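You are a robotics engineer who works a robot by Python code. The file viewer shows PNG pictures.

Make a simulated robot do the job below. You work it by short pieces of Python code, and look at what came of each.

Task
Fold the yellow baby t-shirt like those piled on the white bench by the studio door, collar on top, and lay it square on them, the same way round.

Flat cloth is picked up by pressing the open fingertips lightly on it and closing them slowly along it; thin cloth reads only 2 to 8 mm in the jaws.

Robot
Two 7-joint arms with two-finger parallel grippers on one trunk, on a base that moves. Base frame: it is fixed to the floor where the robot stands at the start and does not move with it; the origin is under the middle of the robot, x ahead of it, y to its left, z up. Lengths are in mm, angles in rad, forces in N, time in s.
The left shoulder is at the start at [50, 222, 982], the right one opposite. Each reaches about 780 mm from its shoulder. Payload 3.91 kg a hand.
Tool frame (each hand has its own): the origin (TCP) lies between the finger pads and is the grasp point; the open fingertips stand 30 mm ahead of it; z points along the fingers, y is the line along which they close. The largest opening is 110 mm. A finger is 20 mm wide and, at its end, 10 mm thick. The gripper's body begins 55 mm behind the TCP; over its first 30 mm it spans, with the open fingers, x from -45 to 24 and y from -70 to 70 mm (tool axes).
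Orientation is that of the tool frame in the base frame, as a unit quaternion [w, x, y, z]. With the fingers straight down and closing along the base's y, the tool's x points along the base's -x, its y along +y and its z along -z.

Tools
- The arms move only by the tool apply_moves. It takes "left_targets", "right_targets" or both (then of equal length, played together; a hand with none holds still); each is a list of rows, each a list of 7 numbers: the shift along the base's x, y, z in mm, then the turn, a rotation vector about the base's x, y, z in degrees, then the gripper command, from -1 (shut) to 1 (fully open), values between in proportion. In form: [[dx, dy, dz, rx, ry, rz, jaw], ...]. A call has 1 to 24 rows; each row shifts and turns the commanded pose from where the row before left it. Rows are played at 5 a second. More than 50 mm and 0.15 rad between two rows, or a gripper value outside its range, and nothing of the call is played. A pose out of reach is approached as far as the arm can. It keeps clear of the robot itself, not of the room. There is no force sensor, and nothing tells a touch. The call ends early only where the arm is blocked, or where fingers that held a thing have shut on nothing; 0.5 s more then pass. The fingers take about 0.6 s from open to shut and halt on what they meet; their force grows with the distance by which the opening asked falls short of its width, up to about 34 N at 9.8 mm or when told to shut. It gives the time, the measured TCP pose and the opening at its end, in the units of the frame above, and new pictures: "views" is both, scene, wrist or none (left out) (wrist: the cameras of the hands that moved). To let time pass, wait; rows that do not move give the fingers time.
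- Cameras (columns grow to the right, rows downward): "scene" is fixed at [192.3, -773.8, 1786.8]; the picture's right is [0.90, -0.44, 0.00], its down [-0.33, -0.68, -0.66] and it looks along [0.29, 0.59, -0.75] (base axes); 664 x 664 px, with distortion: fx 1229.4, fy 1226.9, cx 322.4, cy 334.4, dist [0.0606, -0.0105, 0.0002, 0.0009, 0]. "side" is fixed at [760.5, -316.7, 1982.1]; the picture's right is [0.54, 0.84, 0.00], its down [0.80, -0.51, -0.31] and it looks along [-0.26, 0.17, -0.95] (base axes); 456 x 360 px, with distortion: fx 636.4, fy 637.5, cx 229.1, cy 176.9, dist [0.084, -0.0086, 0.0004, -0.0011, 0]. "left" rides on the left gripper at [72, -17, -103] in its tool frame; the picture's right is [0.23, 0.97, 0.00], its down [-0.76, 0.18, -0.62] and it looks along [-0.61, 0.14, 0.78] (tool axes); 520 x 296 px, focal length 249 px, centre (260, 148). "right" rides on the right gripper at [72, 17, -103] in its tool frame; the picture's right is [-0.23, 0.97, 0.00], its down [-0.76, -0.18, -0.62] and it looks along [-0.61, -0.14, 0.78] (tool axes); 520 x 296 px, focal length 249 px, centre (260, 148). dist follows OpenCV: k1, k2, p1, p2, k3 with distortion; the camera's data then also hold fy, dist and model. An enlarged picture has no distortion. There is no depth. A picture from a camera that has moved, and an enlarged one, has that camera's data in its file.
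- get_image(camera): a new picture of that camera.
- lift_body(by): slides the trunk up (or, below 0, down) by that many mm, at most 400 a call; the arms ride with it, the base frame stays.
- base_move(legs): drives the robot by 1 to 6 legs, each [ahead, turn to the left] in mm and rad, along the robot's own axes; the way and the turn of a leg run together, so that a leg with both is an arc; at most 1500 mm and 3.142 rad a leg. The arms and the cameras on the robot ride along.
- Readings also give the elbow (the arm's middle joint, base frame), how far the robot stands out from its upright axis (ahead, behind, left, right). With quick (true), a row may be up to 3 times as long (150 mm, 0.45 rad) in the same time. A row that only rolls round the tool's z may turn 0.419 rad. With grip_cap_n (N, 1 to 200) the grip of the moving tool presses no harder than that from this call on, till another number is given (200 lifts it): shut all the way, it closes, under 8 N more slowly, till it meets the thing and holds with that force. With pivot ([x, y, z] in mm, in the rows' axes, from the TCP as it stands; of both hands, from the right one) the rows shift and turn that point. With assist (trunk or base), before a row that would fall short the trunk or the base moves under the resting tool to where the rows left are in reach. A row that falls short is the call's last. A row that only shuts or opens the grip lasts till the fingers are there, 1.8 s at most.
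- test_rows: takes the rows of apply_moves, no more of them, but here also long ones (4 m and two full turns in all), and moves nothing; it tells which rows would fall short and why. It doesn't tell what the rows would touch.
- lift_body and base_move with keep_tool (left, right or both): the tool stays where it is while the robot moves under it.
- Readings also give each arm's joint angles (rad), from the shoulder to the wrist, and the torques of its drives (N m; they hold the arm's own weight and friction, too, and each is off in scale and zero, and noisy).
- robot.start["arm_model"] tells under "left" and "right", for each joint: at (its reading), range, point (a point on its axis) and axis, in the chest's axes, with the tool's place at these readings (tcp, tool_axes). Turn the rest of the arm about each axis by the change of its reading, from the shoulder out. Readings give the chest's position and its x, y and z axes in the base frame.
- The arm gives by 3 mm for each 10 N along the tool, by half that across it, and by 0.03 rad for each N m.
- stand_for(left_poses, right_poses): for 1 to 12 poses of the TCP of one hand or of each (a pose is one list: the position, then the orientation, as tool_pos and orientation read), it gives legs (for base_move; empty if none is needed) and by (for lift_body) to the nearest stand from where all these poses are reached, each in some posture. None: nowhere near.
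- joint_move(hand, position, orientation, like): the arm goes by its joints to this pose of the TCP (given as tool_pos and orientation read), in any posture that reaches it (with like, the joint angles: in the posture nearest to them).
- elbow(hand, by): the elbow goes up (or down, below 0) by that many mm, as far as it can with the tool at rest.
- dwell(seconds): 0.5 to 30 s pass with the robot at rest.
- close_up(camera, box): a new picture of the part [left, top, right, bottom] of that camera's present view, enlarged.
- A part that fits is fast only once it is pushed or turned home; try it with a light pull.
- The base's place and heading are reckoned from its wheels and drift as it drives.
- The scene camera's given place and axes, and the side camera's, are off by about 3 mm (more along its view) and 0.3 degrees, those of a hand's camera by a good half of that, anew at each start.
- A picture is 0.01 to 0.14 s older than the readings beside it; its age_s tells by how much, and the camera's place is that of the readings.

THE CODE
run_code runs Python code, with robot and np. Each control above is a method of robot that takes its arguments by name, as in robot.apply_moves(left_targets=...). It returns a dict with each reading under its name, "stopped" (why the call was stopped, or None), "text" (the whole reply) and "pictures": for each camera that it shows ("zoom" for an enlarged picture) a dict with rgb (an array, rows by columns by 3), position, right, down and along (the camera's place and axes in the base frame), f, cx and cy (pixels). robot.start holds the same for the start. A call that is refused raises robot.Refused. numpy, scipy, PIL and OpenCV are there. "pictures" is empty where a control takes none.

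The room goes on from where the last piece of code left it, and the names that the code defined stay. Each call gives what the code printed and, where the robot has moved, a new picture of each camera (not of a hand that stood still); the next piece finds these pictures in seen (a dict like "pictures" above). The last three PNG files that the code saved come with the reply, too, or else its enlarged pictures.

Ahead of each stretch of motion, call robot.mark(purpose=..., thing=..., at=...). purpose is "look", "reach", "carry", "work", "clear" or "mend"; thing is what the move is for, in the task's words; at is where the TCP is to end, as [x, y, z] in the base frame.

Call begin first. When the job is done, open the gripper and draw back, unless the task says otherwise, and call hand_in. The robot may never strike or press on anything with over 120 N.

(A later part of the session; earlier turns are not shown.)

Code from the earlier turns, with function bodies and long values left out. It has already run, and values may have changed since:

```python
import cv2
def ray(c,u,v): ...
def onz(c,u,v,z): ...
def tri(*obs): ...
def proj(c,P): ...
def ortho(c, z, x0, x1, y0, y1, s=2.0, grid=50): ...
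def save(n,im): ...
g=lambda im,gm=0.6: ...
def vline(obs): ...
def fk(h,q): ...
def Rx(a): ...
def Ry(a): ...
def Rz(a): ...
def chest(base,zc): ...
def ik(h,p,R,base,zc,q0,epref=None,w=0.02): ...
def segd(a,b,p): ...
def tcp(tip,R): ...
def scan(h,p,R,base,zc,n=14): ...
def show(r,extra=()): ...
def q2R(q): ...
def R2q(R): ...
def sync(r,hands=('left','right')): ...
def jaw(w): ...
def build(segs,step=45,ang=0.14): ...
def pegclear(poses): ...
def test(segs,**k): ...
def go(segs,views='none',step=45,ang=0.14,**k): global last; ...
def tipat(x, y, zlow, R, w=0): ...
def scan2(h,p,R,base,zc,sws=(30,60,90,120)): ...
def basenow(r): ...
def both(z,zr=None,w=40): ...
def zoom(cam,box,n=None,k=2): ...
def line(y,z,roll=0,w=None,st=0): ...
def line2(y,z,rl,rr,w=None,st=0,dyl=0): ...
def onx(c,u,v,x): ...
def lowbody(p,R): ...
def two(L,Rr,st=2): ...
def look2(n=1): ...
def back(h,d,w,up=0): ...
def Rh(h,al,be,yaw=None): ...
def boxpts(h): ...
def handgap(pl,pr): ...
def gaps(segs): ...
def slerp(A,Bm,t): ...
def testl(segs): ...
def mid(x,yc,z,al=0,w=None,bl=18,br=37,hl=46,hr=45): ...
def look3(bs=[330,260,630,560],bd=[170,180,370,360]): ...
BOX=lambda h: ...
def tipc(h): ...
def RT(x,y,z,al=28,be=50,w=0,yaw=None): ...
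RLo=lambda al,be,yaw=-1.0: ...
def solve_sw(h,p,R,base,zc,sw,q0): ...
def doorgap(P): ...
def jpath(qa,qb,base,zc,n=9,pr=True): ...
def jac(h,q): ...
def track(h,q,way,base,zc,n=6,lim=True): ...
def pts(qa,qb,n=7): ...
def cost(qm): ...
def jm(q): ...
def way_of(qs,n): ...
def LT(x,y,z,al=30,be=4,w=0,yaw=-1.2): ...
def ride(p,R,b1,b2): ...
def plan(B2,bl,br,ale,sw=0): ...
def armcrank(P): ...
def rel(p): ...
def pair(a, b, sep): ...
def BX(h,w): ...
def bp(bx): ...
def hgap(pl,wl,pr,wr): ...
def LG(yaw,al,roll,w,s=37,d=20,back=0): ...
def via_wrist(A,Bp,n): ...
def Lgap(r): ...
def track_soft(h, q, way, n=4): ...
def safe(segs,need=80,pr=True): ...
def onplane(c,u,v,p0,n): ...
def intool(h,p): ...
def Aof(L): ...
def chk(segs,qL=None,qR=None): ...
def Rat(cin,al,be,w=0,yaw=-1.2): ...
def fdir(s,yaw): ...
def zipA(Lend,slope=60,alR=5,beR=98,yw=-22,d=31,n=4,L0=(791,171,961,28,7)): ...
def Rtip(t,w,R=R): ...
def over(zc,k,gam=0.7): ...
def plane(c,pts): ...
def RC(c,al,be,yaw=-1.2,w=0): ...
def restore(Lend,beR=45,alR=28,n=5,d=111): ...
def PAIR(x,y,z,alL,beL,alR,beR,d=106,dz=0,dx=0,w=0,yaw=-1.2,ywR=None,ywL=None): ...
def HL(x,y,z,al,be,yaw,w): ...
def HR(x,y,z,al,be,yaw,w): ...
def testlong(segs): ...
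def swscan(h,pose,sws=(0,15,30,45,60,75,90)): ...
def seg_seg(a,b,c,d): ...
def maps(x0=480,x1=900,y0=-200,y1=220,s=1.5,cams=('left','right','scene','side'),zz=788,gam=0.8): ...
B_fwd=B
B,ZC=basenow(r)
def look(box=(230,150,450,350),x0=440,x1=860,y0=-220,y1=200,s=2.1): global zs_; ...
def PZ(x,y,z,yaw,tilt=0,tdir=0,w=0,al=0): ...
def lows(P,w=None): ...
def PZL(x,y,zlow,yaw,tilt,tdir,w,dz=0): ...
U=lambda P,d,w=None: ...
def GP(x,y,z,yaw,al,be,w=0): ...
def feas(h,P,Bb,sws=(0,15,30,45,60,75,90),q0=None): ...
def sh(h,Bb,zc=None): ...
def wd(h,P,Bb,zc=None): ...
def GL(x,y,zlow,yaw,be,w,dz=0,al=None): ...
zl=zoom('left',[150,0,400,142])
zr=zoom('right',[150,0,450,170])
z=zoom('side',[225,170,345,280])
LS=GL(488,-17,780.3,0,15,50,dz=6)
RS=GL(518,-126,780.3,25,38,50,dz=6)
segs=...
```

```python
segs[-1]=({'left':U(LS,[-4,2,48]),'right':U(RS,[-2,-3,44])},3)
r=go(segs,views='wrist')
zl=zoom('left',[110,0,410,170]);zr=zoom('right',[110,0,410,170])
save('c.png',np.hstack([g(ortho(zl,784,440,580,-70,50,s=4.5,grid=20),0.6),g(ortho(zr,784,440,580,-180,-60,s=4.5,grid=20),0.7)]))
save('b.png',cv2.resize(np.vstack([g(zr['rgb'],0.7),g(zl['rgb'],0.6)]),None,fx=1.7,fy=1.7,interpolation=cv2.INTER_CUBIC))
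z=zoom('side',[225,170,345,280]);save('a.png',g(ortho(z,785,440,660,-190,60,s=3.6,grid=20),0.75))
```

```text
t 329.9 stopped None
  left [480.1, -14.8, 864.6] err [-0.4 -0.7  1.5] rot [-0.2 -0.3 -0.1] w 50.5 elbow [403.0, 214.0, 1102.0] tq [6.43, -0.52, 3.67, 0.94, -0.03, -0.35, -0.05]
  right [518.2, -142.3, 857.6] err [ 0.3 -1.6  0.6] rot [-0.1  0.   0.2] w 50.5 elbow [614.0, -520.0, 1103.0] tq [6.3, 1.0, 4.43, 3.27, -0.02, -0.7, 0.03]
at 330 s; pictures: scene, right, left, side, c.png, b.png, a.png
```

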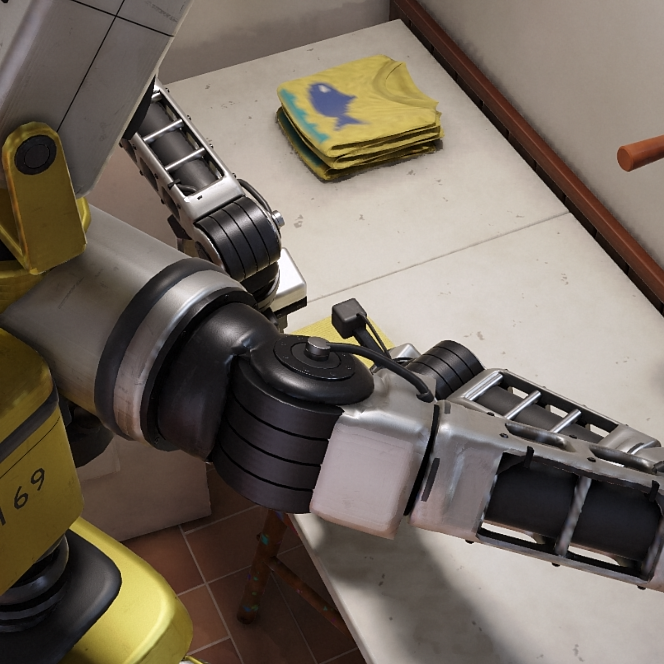

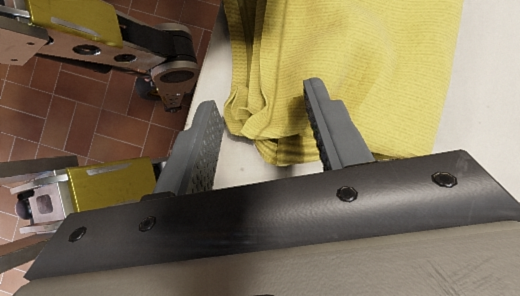

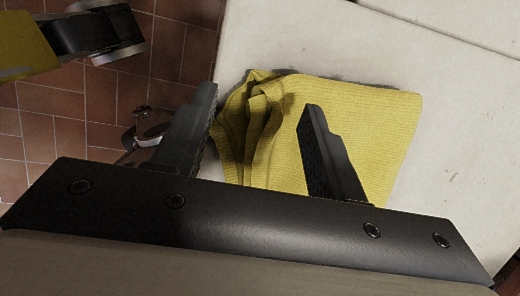

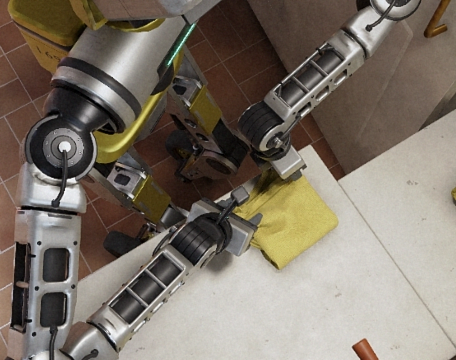

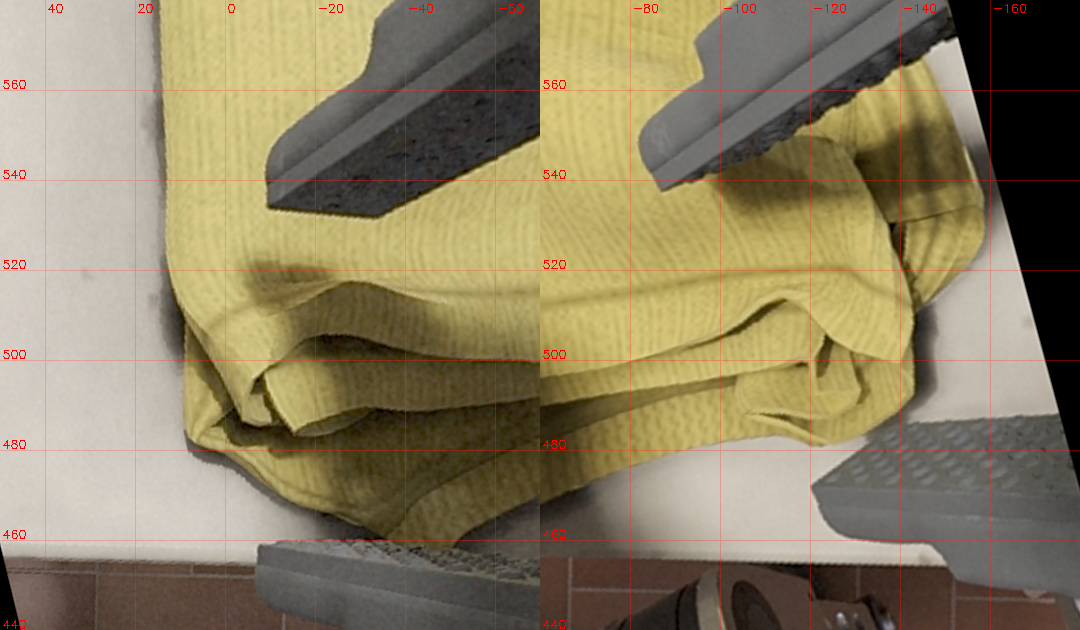

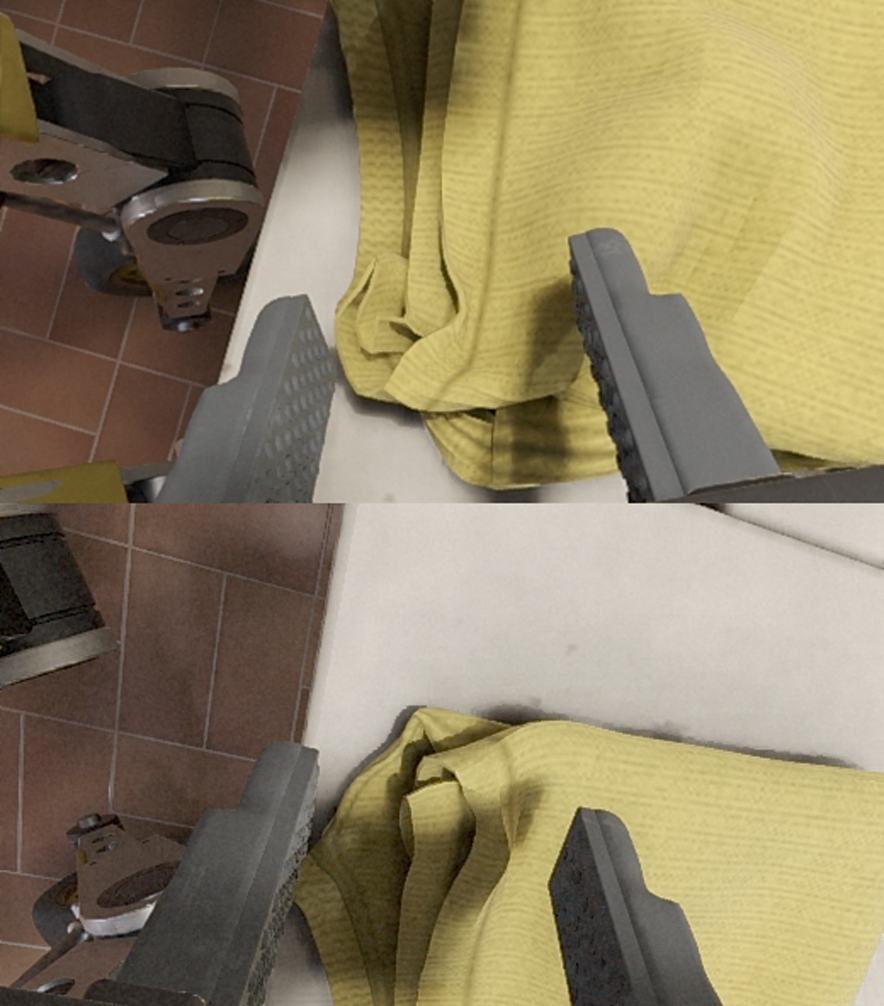

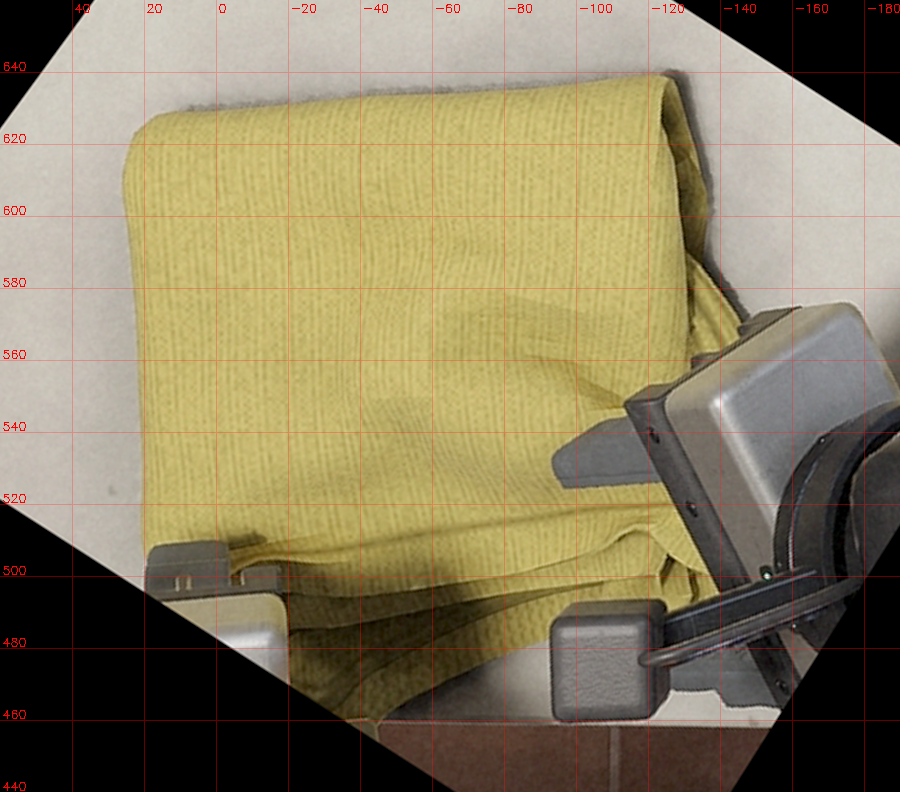

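```python
robot.mark(purpose='reach',thing='folded yellow t-shirt, at shoulders and hem',at=[502,-12,815])
LS=GL(493,-12,780.3,0,15,54,dz=5.2);RS=GL(513.2,-126.6,780.3,33,38,60,dz=5.5)
print(lows(LS),lows(RS))
dR=np.array([np.cos(np.radians(33)),np.sin(np.radians(33)),0])
LC=U(LS,[11,0,-1],0);RC_=U(RS,12*dR+[0,0,-1],0)
segs=[({'left':U(LS,[0,0,18]),'right':U(RS,[0,0,18])},2),({'left':LS,'right':RS},4),({'left':LS,'right':RS},1),({'left':LC,'right':RC_},10),({'left':LC,'right':RC_},2),({'left':U(LC,[5,0,30]),'right':U(RC_,[5,1,30])},4)]
chk([segs[0],segs[1],segs[3],segs[-1]]);ok=safe(segs)
```

```text
[[458.1, -12.0, 780.3], [519.9, -12.0, 785.9]] [[481.4, -147.2, 780.3], [538.3, -110.3, 786.2]]
L [ 1.3   0.19 -1.89  1.97  1.04 -1.59 -0.17] el [ 401.  210. 1088.] door (114, 198) m 0 | R [ 1.15  1.06 -1.91  2.24 -1.98  0.54 -0.49] crank 277 peg 201 m 0 low 840.1 hg (73, 19)
L [ 1.27  0.18 -1.92  1.93  1.   -1.55 -0.17] el [ 400.  207. 1079.] door (117, 201) m 0 | R [ 1.11  1.03 -1.92  2.19 -2.01  0.5  -0.5 ] crank 282 peg 204 m 0 low 822.1 hg (73, 19)
L [ 1.28  0.17 -1.91  1.89  1.01 -1.54 -0.2 ] el [ 402.  204. 1079.] door (119, 202) m 0 | R [ 1.13  1.01 -1.92  2.16 -1.94  0.5  -0.54] crank 271 peg 192 m 0 low 821.1 hg (81, 13)
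L [ 1.33  0.18 -1.86  1.93  1.08 -1.59 -0.21] el [ 405.  207. 1095.] door (114, 197) m 0 | R [ 1.2   1.05 -1.9   2.22 -1.87  0.56 -0.55] crank 258 peg 183 m 0 low 851.1 hg (80, 12)
door [(114, 198), (117, 201), (117, 201), (119, 202), (119, 202), (114, 197)] j6 [-1.59, -1.55, -1.55, -1.54, -1.54, -1.59] miss 0 every row is in reach peg {'left': 258, 'right': 183}
at 330 s; pictures: scene, side
```

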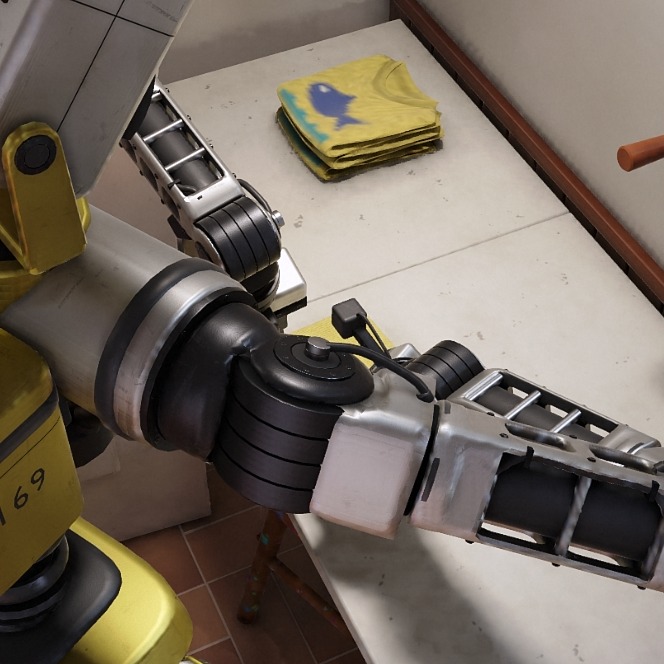

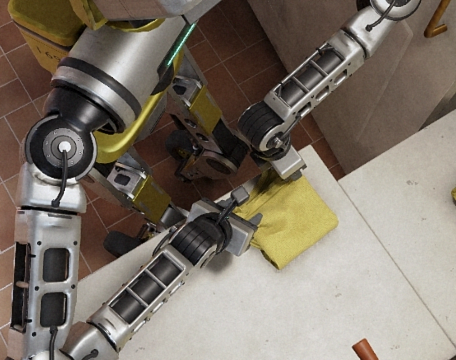

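```python
for P in [GP(600,10,930,0,15,15),GP(640,60,985,0,30,15),GP(650,120,990,0,35,18)]:
    print('B   ',swscan('left',P))
_B=B;B=B_fwd
try:
    for P in [GP(690,150,990,0,35,18),GP(696,354,985,0,35,20),GP(696,354,960,0,32,22),GP(745,354,915,0,25,22),GP(790,354,862,0,16,22),GP(845,354,862,0,32,20)]:
        print('Bfwd L',wd('left',P,B),swscan('left',P))
    for P in [GP(690,40,990,-10,20,45),GP(690,242,985,-20,15,50),GP(785,242,862,-25,0,50),GP(840,235,862,-25,10,52)]:
        print('Bfwd R',wd('right',P,B),swscan('right',P))
finally: B=_B
```

```text
B    0:j6 0.03 g133 X | 15:j6 0.03 g133 X | 30:j6 0.03 g133 | 45:j6 0.03 g133 | 60:j6 0.03 g133 | 75:j6 0.16 g116 | 90:j6 0.35 g109
B    0:j6 0.03 g138 X | 15:j6 0.03 g138 X | 30:j6 0.03 g138 X | 45:j6 0.03 g138 | 60:j6 0.11 g115 | 75:j6 0.26 g96 | 90:j6 0.43 g89
B    0:j6 0.10 g265 | 15:j6 0.06 g226 | 30:j6 0.06 g180 | 45:j6 0.11 g142 | 60:j6 0.21 g116 | 75:j6 0.34 g101 | 90:j6 0.50 g95
Bfwd L 352 0:j6 0.08 g237 | 15:j6 0.04 g186 | 30:j6 0.05 g133 | 45:j6 0.10 g90 | 60:j6 0.20 g63 | 75:j6 0.33 g48 | 90:j6 0.49 g42
Bfwd L 416 0:j6 0.30 g87 | 15:j6 0.32 g71 | 30:j6 0.37 g45 | 45:j6 0.46 g24 | 60:j6 0.57 g10 | 75:j6 0.71 g2 | 90:j4 0.81 g1
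Bfwd L 423 0:j6 0.34 g98 | 15:j6 0.34 g80 | 30:j6 0.38 g53 | 45:j6 0.45 g31 | 60:j6 0.55 g15 | 75:j6 0.68 g6 | 90:j6 0.82 g1
Bfwd L 490 0:j2 0.36 g127 | 15:j6 0.46 g99 | 30:j6 0.48 g70 | 45:j6 0.53 g45 | 60:j6 0.61 g25 | 75:j6 0.71 g13 | 90:j6 0.83 g7
Bfwd L 565 0:j2 0.30 g146 X | 15:j2 0.38 g128 X | 30:j2 0.46 g110 X | 45:j2 0.53 g94 X | 60:j2 0.58 g81 X | 75:j2 0.61 g73 X | 90:j2 0.62 g69 X
Bfwd L 574 0:j2 0.31 g143 X | 15:j2 0.38 g128 X | 30:j2 0.44 g114 X | 45:j2 0.50 g102 X | 60:j4 0.53 g92 X | 75:j4 0.53 g86 X | 90:j4 0.53 g83 X
Bfwd R 286 0:j5 0.03 g215 X | 15:j5 0.03 g215 | 30:j5 0.14 g207 | 45:j5 0.25 g197 | 60:j4 0.25 g191 | 75:j4 0.25 g190 | 90:j4 0.25 g196
Bfwd R 453 0:j5 0.03 g182 X | 15:j5 0.03 g182 X | 30:j5 0.03 g182 | 45:j5 0.03 g182 | 60:j5 0.15 g158 | 75:j5 0.27 g147 | 90:j5 0.38 g160
Bfwd R 527 0:j5 0.03 g201 | 15:j5 0.03 g201 | 30:j5 0.13 g186 | 45:j5 0.24 g167 | 60:j5 0.35 g148 | 75:j5 0.44 g133 | 90:j2 0.46 g126
Bfwd R 547 0:j5 0.03 g175 X | 15:j5 0.03 g175 | 30:j5 0.06 g172 | 45:j5 0.17 g155 | 60:j5 0.28 g140 | 75:j5 0.37 g128 | 90:j2 0.44 g122
at 330 s; pictures: none, as the robot has not moved
```

```python
q0=np.array([0.2,-0.1,-0.2,1.6,0.2,-1.6,-1.5])
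def Linfo(P,sw,Bb=B_fwd,q=q0):
    q_,err,PP,dist=solve_sw('left',P[0],P[1],Bb,ZC,sw,q);return q_,err,PP,dist
for pt in [(668,354,925),(700,354,965),(730,354,900),(790,354,862)]:
    print(pt)
    for al in(10,18,26,34):
        o=[]
        for be in(15,25,35):
            q_,err,PP,dist=Linfo(GP(*pt,0,al,be),5)
            o.append('be%d g%s j2 %.2f j6 %.2f j7 %.2f d%d%s'%(be,doorgap(PP),q_[1],q_[5],q_[6],dist,'' if err<0.05 else ' X'))
        print('  al',al,' | '.join(o))
```

```text
(668, 354, 925)
  al 10 be15 g(96, 93) j2 0.06 j6 -1.93 j7 -2.07 d472 | be25 g(118, 123) j2 0.02 j6 -1.87 j7 -2.06 d459 | be35 g(140, 151) j2 -0.02 j6 -1.79 j7 -2.04 d452
  al 18 be15 g(87, 82) j2 0.09 j6 -1.86 j7 -2.03 d448 | be25 g(111, 114) j2 0.04 j6 -1.79 j7 -2.01 d436 | be35 g(134, 144) j2 -0.00 j6 -1.72 j7 -1.97 d431
  al 26 be15 g(78, 69) j2 0.11 j6 -1.76 j7 -2.01 d426 | be25 g(104, 104) j2 0.06 j6 -1.69 j7 -1.97 d415 | be35 g(129, 137) j2 0.02 j6 -1.62 j7 -1.91 d411
  al 34 be15 g(68, 59) j2 0.12 j6 -1.64 j7 -1.99 d407 | be25 g(96, 96) j2 0.08 j6 -1.57 j7 -1.93 d397 | be35 g(124, 131) j2 0.04 j6 -1.50 j7 -1.84 d395
(700, 354, 965)
  al 10 be15 g(105, 104) j2 0.03 j6 -1.94 j7 -2.05 d499 | be25 g(126, 132) j2 -0.02 j6 -1.89 j7 -2.05 d486 | be35 g(145, 159) j2 -0.06 j6 -1.82 j7 -2.03 d478
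  al 18 be15 g(97, 94) j2 0.06 j6 -1.88 j7 -2.01 d474 | be25 g(119, 124) j2 0.01 j6 -1.82 j7 -2.00 d461 | be35 g(140, 153) j2 -0.04 j6 -1.75 j7 -1.97 d455
  al 26 be15 g(88, 83) j2 0.08 j6 -1.79 j7 -1.98 d450 | be25 g(112, 116) j2 0.03 j6 -1.74 j7 -1.95 d439 | be35 g(136, 147) j2 -0.01 j6 -1.67 j7 -1.91 d434
  al 34 be15 g(79, 72) j2 0.10 j6 -1.69 j7 -1.95 d429 | be25 g(106, 107) j2 0.05 j6 -1.63 j7 -1.91 d418 | be35 g(131, 140) j2 0.01 j6 -1.57 j7 -1.84 d416
(730, 354, 900)
  al 10 be15 g(115, 115) j2 0.00 j6 -1.71 j7 -1.99 d530 | be25 g(134, 141) j2 -0.04 j6 -1.67 j7 -1.96 d519 | be35 g(153, 166) j2 -0.08 j6 -1.61 j7 -1.90 d514
  al 18 be15 g(107, 105) j2 0.03 j6 -1.65 j7 -1.98 d505 | be25 g(128, 134) j2 -0.01 j6 -1.60 j7 -1.92 d495 | be35 g(148, 161) j2 -0.06 j6 -1.55 j7 -1.86 d492
  al 26 be15 g(99, 95) j2 0.06 j6 -1.57 j7 -1.96 d483 | be25 g(121, 126) j2 0.01 j6 -1.52 j7 -1.89 d474 | be35 g(143, 155) j2 -0.03 j6 -1.46 j7 -1.80 d473
  al 34 be15 g(91, 85) j2 0.08 j6 -1.46 j7 -1.95 d463 | be25 g(115, 118) j2 0.03 j6 -1.40 j7 -1.85 d456 | be35 g(139, 149) j2 -0.01 j6 -1.35 j7 -1.74 d457
(790, 354, 862)
  al 10 be15 g(137, 138) j2 -0.07 j6 -1.21 j7 -1.89 d589 X | be25 g(152, 160) j2 -0.12 j6 -1.30 j7 -1.81 d581 X | be35 g(168, 182) j2 -0.17 j6 -1.29 j7 -1.70 d578 X
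  al 18 be15 g(125, 126) j2 -0.03 j6 -1.34 j7 -1.92 d565 | be25 g(144, 151) j2 -0.08 j6 -1.32 j7 -1.81 d557 | be35 g(161, 175) j2 -0.13 j6 -1.29 j7 -1.70 d557
  al 26 be15 g(117, 117) j2 -0.00 j6 -1.30 j7 -1.91 d542 | be25 g(137, 144) j2 -0.05 j6 -1.27 j7 -1.79 d536 | be35 g(156, 170) j2 -0.09 j6 -1.23 j7 -1.66 d538
  al 34 be15 g(110, 108) j2 0.02 j6 -1.21 j7 -1.91 d524 | be25 g(131, 137) j2 -0.02 j6 -1.17 j7 -1.77 d518 | be35 g(152, 165) j2 -0.07 j6 -1.14 j7 -1.60 d522
at 330 s; pictures: none, as the robot has not moved
```

```python
for beL,beR,yR in [(16,44,33),(16,44,28),(14,44,30),(16,47,30)]:
    LS=GL(493,-12,780.3,0,beL,54,dz=5.2);RS=GL(513.2,-127.5,780.3,yR,beR,60,dz=5.5)
    dR=np.array([np.cos(np.radians(yR)),np.sin(np.radians(yR)),0])
    LC=U(LS,[11,0,-1],0);RC_=U(RS,12*dR+[0,0,-1],0)
    print(beL,beR,yR);chk([({'left':LS,'right':RS},1),({'left':LC,'right':RC_},1)])
```

```text
16 44 33
L [ 1.27  0.17 -1.93  1.92  1.   -1.57 -0.17] el [ 402.  203. 1079.] door (119, 202) m 0 | R [ 1.14  1.06 -2.    2.14 -1.74  0.35 -0.79] crank 285 peg 204 m 0 low 813.5 hg (74, 32)
L [ 1.28  0.16 -1.92  1.88  1.01 -1.56 -0.2 ] el [ 404.  200. 1079.] door (121, 203) m 0 | R [ 1.16  1.03 -1.99  2.11 -1.66  0.36 -0.85] crank 274 peg 192 m 0 low 812.5 hg (82, 26)
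16 44 28
L [ 1.27  0.17 -1.93  1.92  1.   -1.57 -0.17] el [ 402.  203. 1079.] door (119, 202) m 0 | R [ 1.08  1.08 -1.95  2.18 -1.99  0.34 -0.52] crank 297 peg 217 m 0 low 813.5 hg (76, 34)
L [ 1.28  0.16 -1.92  1.88  1.01 -1.56 -0.2 ] el [ 404.  200. 1079.] door (121, 203) m 0 | R [ 1.12  1.06 -1.97  2.14 -1.9   0.33 -0.58] crank 286 peg 205 m 0 low 812.5 hg (83, 29)
14 44 30
L [ 1.27  0.2  -1.92  1.94  1.   -1.54 -0.18] el [ 397.  210. 1079.] door (115, 200) m 0 | R [ 1.11  1.07 -1.98  2.17 -1.89  0.34 -0.63] crank 292 peg 212 m 0 low 813.5 hg (76, 39)
L [ 1.27  0.18 -1.91  1.9   1.01 -1.53 -0.21] el [ 400.  207. 1079.] door (117, 201) m 0 | R [ 1.14  1.05 -1.99  2.13 -1.8   0.34 -0.69] crank 281 peg 200 m 0 low 812.5 hg (84, 33)
16 47 30
L [ 1.27  0.17 -1.93  1.92  1.   -1.57 -0.17] el [ 402.  203. 1079.] door (119, 202) m 0 | R [ 1.14  1.07 -2.03  2.14 -1.69  0.26 -0.84] crank 294 peg 212 m 0 low 809.0 hg (76, 41)
L [ 1.28  0.16 -1.92  1.88  1.01 -1.56 -0.2 ] el [ 404.  200. 1079.] door (121, 203) m 0 | R [ 1.15  1.05 -2.02  2.1  -1.58  0.27 -0.92] crank 283 peg 200 m 0 low 808.0 hg (83, 36)
at 330 s; pictures: none, as the robot has not moved
```

```python
LS=GL(493,-12,780.3,0,16,54,dz=5.2);RS=GL(513.2,-127,780.3,30,42,60,dz=5.5)
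dR=np.array([np.cos(np.radians(30)),np.sin(np.radians(30)),0])
LC=U(LS,[11,0,-1],0);RC_=U(RS,12*dR+[0,0,-1],0)
segs=[({'left':U(LS,[0,0,18]),'right':U(RS,[0,0,18])},2),({'left':LS,'right':RS},4),({'left':LS,'right':RS},1),({'left':LC,'right':RC_},10),({'left':LC,'right':RC_},2),({'left':U(LC,[8,0,30]),'right':U(RC_,[8,1,30])},4)]
chk([segs[3],segs[-1]])
if safe(segs):
    r=go(segs,views='wrist')
    zl=zoom('left',[110,0,410,170]);zr=zoom('right',[110,0,410,170])
    save('b.png',cv2.resize(np.vstack([g(zr['rgb'],0.7),g(zl['rgb'],0.6)]),None,fx=1.7,fy=1.7,interpolation=cv2.INTER_CUBIC))
    z=zoom('side',[225,170,345,280]);save('a.png',g(ortho(z,785,440,660,-190,60,s=3.6,grid=20),0.75))
```

```text
L [ 1.28  0.16 -1.92  1.88  1.01 -1.56 -0.2 ] el [ 404.  200. 1079.] door (121, 203) m 0 | R [ 1.12  1.04 -1.95  2.15 -1.9   0.39 -0.58] crank 280 peg 200 m 0 low 815.4 hg (82, 22)
L [ 1.33  0.16 -1.86  1.91  1.08 -1.6  -0.21] el [ 408.  203. 1095.] door (117, 198) m 0 | R [ 1.2   1.08 -1.93  2.2  -1.81  0.45 -0.62] crank 263 peg 189 m 0 low 845.4 hg (81, 21)
door [(116, 199), (119, 202), (119, 202), (121, 203), (121, 203), (117, 198)] j6 [-1.6, -1.57, -1.57, -1.56, -1.56, -1.6] miss 0 every row is in reach peg {'left': 255, 'right': 189}
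t 335.0 stopped None
  left [508.7, -12.8, 844.8] err [-0.5 -1.2  1.2] rot [0.1 0.1 0. ] w 6.8 elbow [410.0, 202.0, 1097.0] tq [7.27, -0.46, 3.64, 0.55, -0.01, -0.34, -0.07]
  right [535.3, -134.8, 841.3] err [-0.9 -2.   0.5] rot [ 0.1 -0.2  0.1] w 6.8 elbow [622.0, -509.0, 1107.0] tq [7.84, 0.99, 5.01, 2.86, 0.19, -0.69, -0.03]
at 335 s; pictures: scene, right, left, side, b.png, a.png
```

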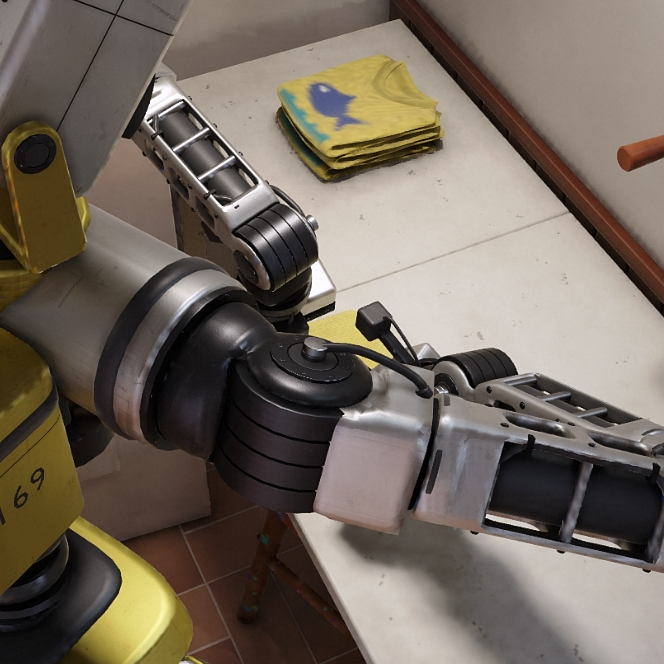

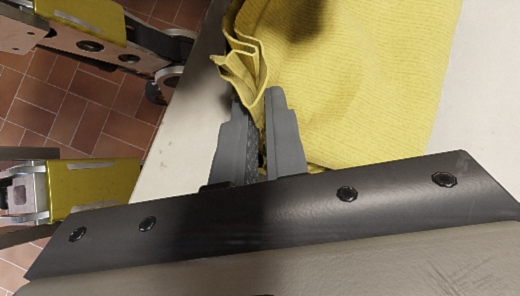

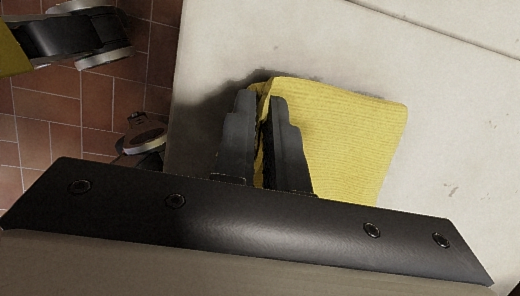

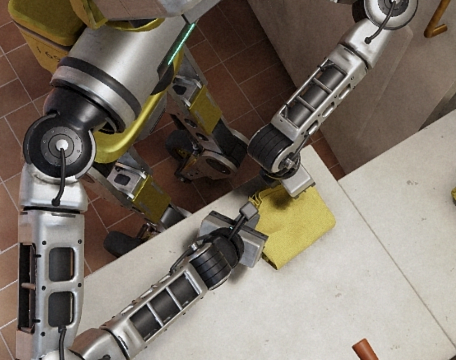

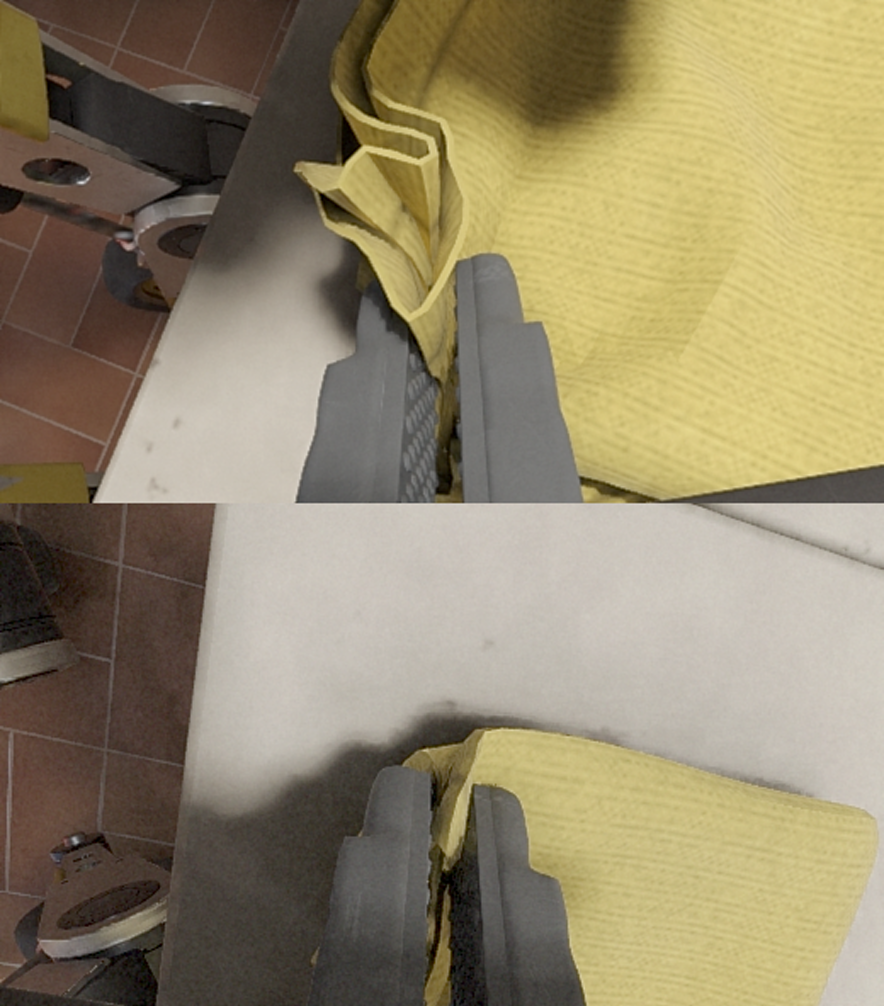

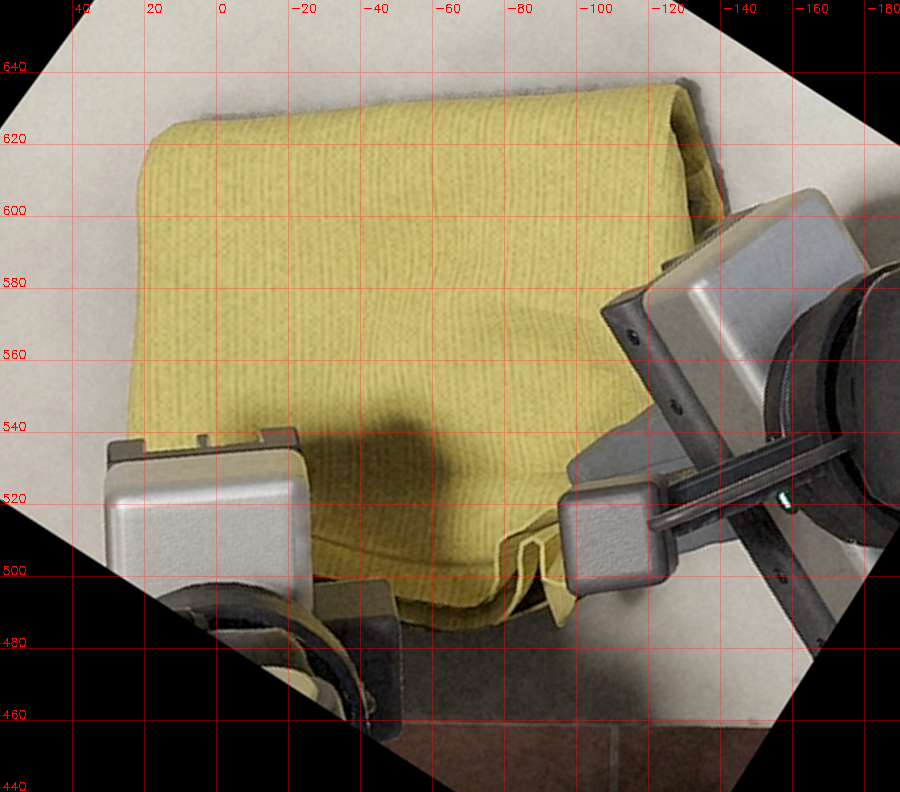

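```python
robot.mark(purpose='carry',thing='folded yellow t-shirt',at=[780,340,890])
print(tipc('left'),tipc('right'))
segs=[({'left':GP(548,-1,862,0,11,17),'right':GP(562,-114,864,20,9,44)},4),({'left':GP(600,2,905,0,18,18),'right':GP(608,-114,905,10,12,46)},5)]
chk(segs)
if safe(segs):
    r=go(segs,views='wrist')
    zl=zoom('left',[110,0,410,170]);zr=zoom('right',[110,0,410,170])
    save('b.png',cv2.resize(np.vstack([g(zr['rgb'],0.7),g(zl['rgb'],0.6)]),None,fx=1.7,fy=1.7,interpolation=cv2.INTER_CUBIC))
    z=zoom('side',[225,150,365,280]);save('a.png',cv2.resize(g(z['rgb'],0.75),None,fx=2,fy=2,interpolation=cv2.INTER_CUBIC))
    z=zoom('scene',[270,220,450,400],'c.png',k=1.4)
```

```text
[511.77758917  -3.34864474 814.9       ] [ 527.79995839 -114.46652467  818.6       ]
L [ 1.43  0.15 -1.8   1.91  1.09 -1.63 -0.22] el [ 416.  203. 1125.] door (116, 194) m 0 | R [ 1.2   1.21 -1.81  2.31 -1.98  0.46 -0.36] crank 261 peg 182 m 0 low 882.4 hg (85, 34)
L [ 1.51  0.12 -1.74  1.83  1.07 -1.63 -0.26] el [ 424.  196. 1150.] door (120, 194) m 0 | R [ 1.24  1.29 -1.72  2.34 -2.06  0.49 -0.17] crank 253 peg 147 m 0 low 916.3 hg (90, 44)
door [(116, 194), (120, 194)] j6 [-1.63, -1.63] miss 0 every row is in reach peg {'left': 179, 'right': 147}
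t 337.6 stopped None
  left [590.8, -8.2, 933.5] err [-0.4 -0.9  1.4] rot [0.1 0.2 0.2] w 6.8 elbow [425.0, 195.0, 1152.0] tq [7.64, 0.23, 3.8, 0.03, -0.23, -0.28, 0.0]
  right [607.4, -138.2, 925.3] err [-0.1 -2.2 -0.1] rot [-0.1  0.   0.2] w 5.0 elbow [594.0, -553.0, 1140.0] tq [6.64, 0.92, 5.4, 2.19, -0.07, -0.78, 0.06]
at 338 s; pictures: scene, right, left, side, b.png, a.png, c.png
```

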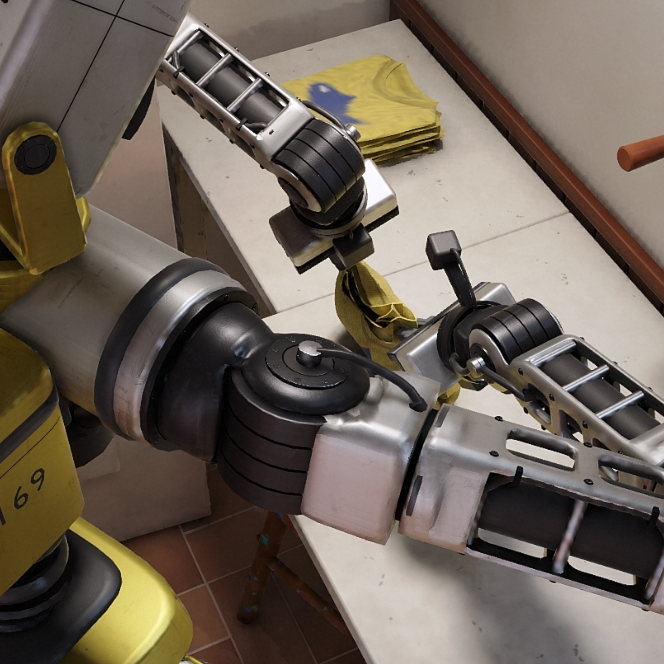

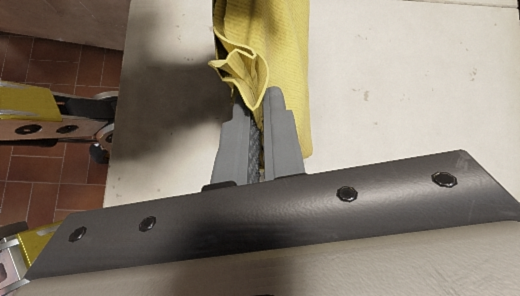

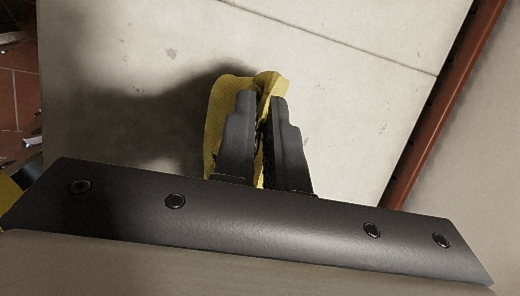

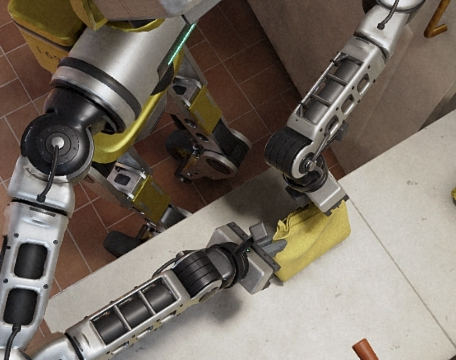

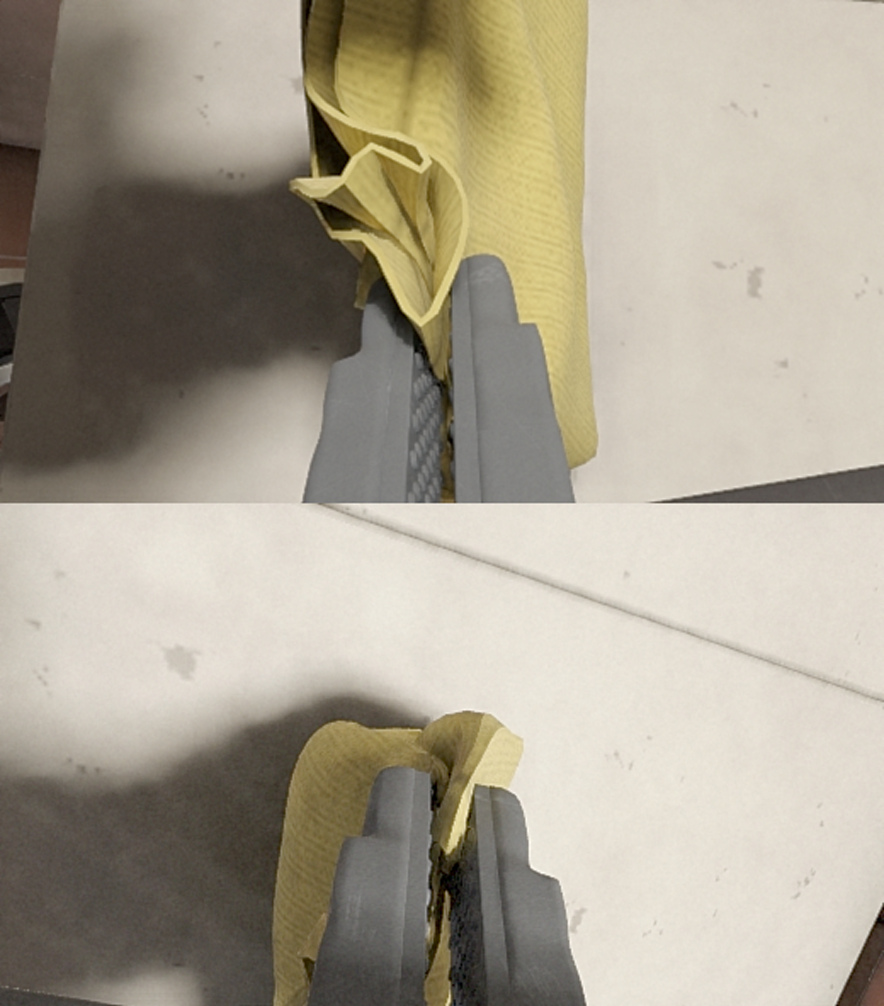

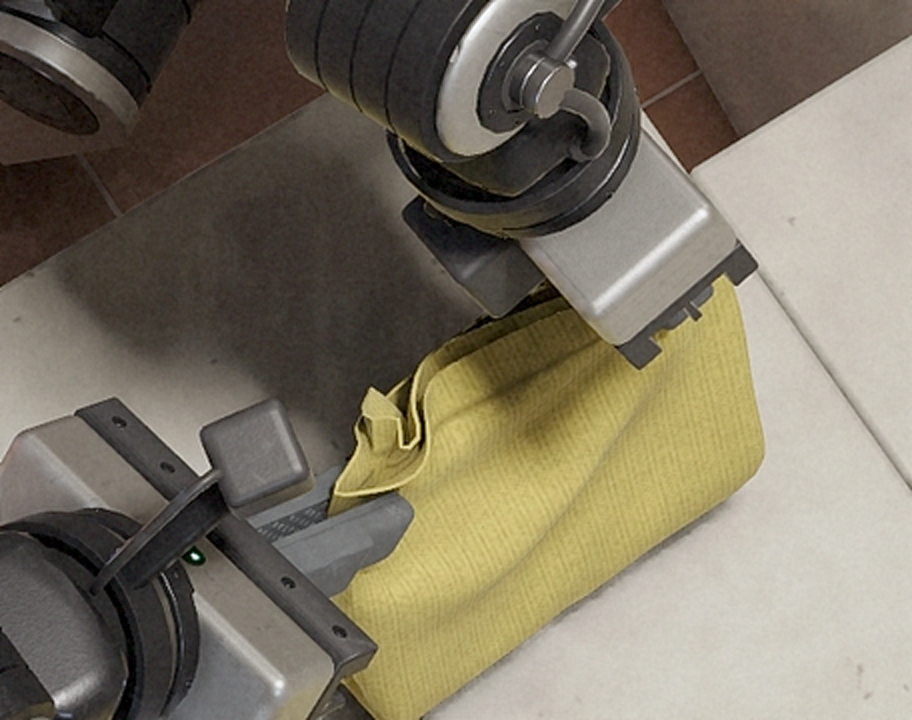

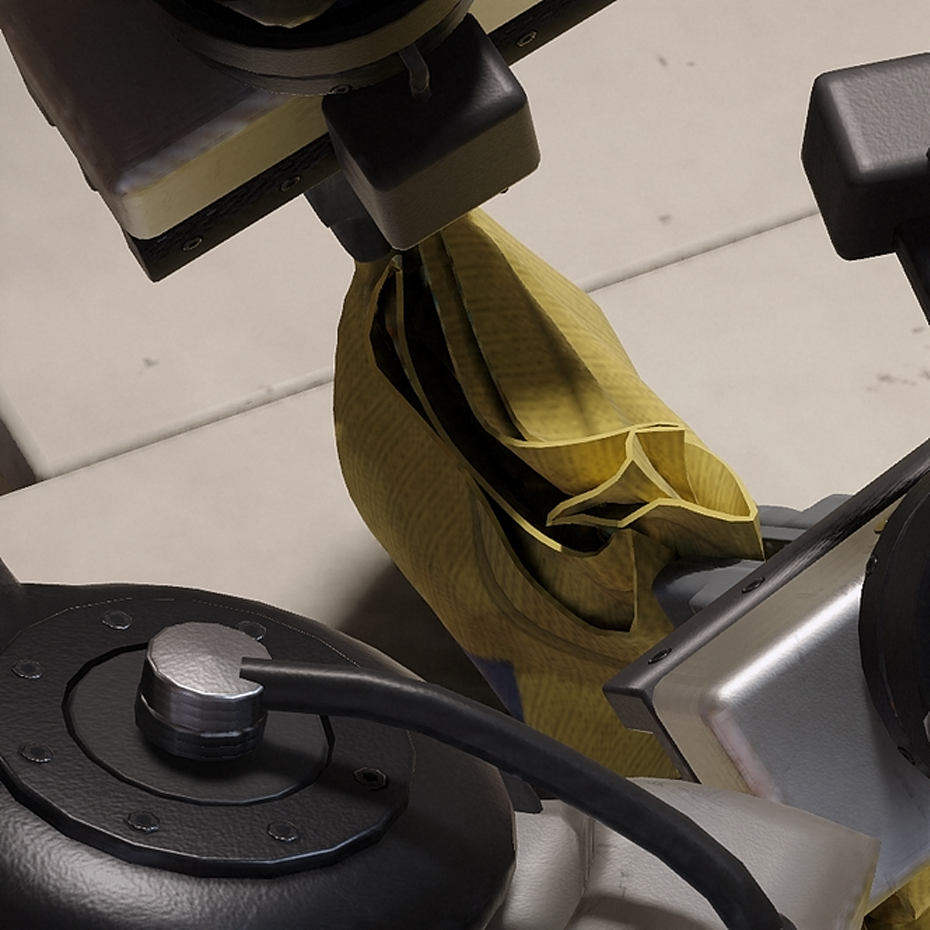

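```python
z=zoom('scene',[360,290,480,420]);save('c.png',cv2.resize(g(z['rgb'],0.6),None,fx=1.6,fy=1.6,interpolation=cv2.INTER_CUBIC))
zr=zoom('right',[190,30,330,200]);save('b.png',cv2.resize(g(zr['rgb'],0.6),None,fx=2.5,fy=2.5,interpolation=cv2.INTER_CUBIC))
z=zoom('side',[250,215,320,290]);save('a.png',cv2.resize(g(z['rgb'],0.7),None,fx=2,fy=2,interpolation=cv2.INTER_CUBIC))
```

```text
at 338 s; pictures: c.png, b.png, a.png
```

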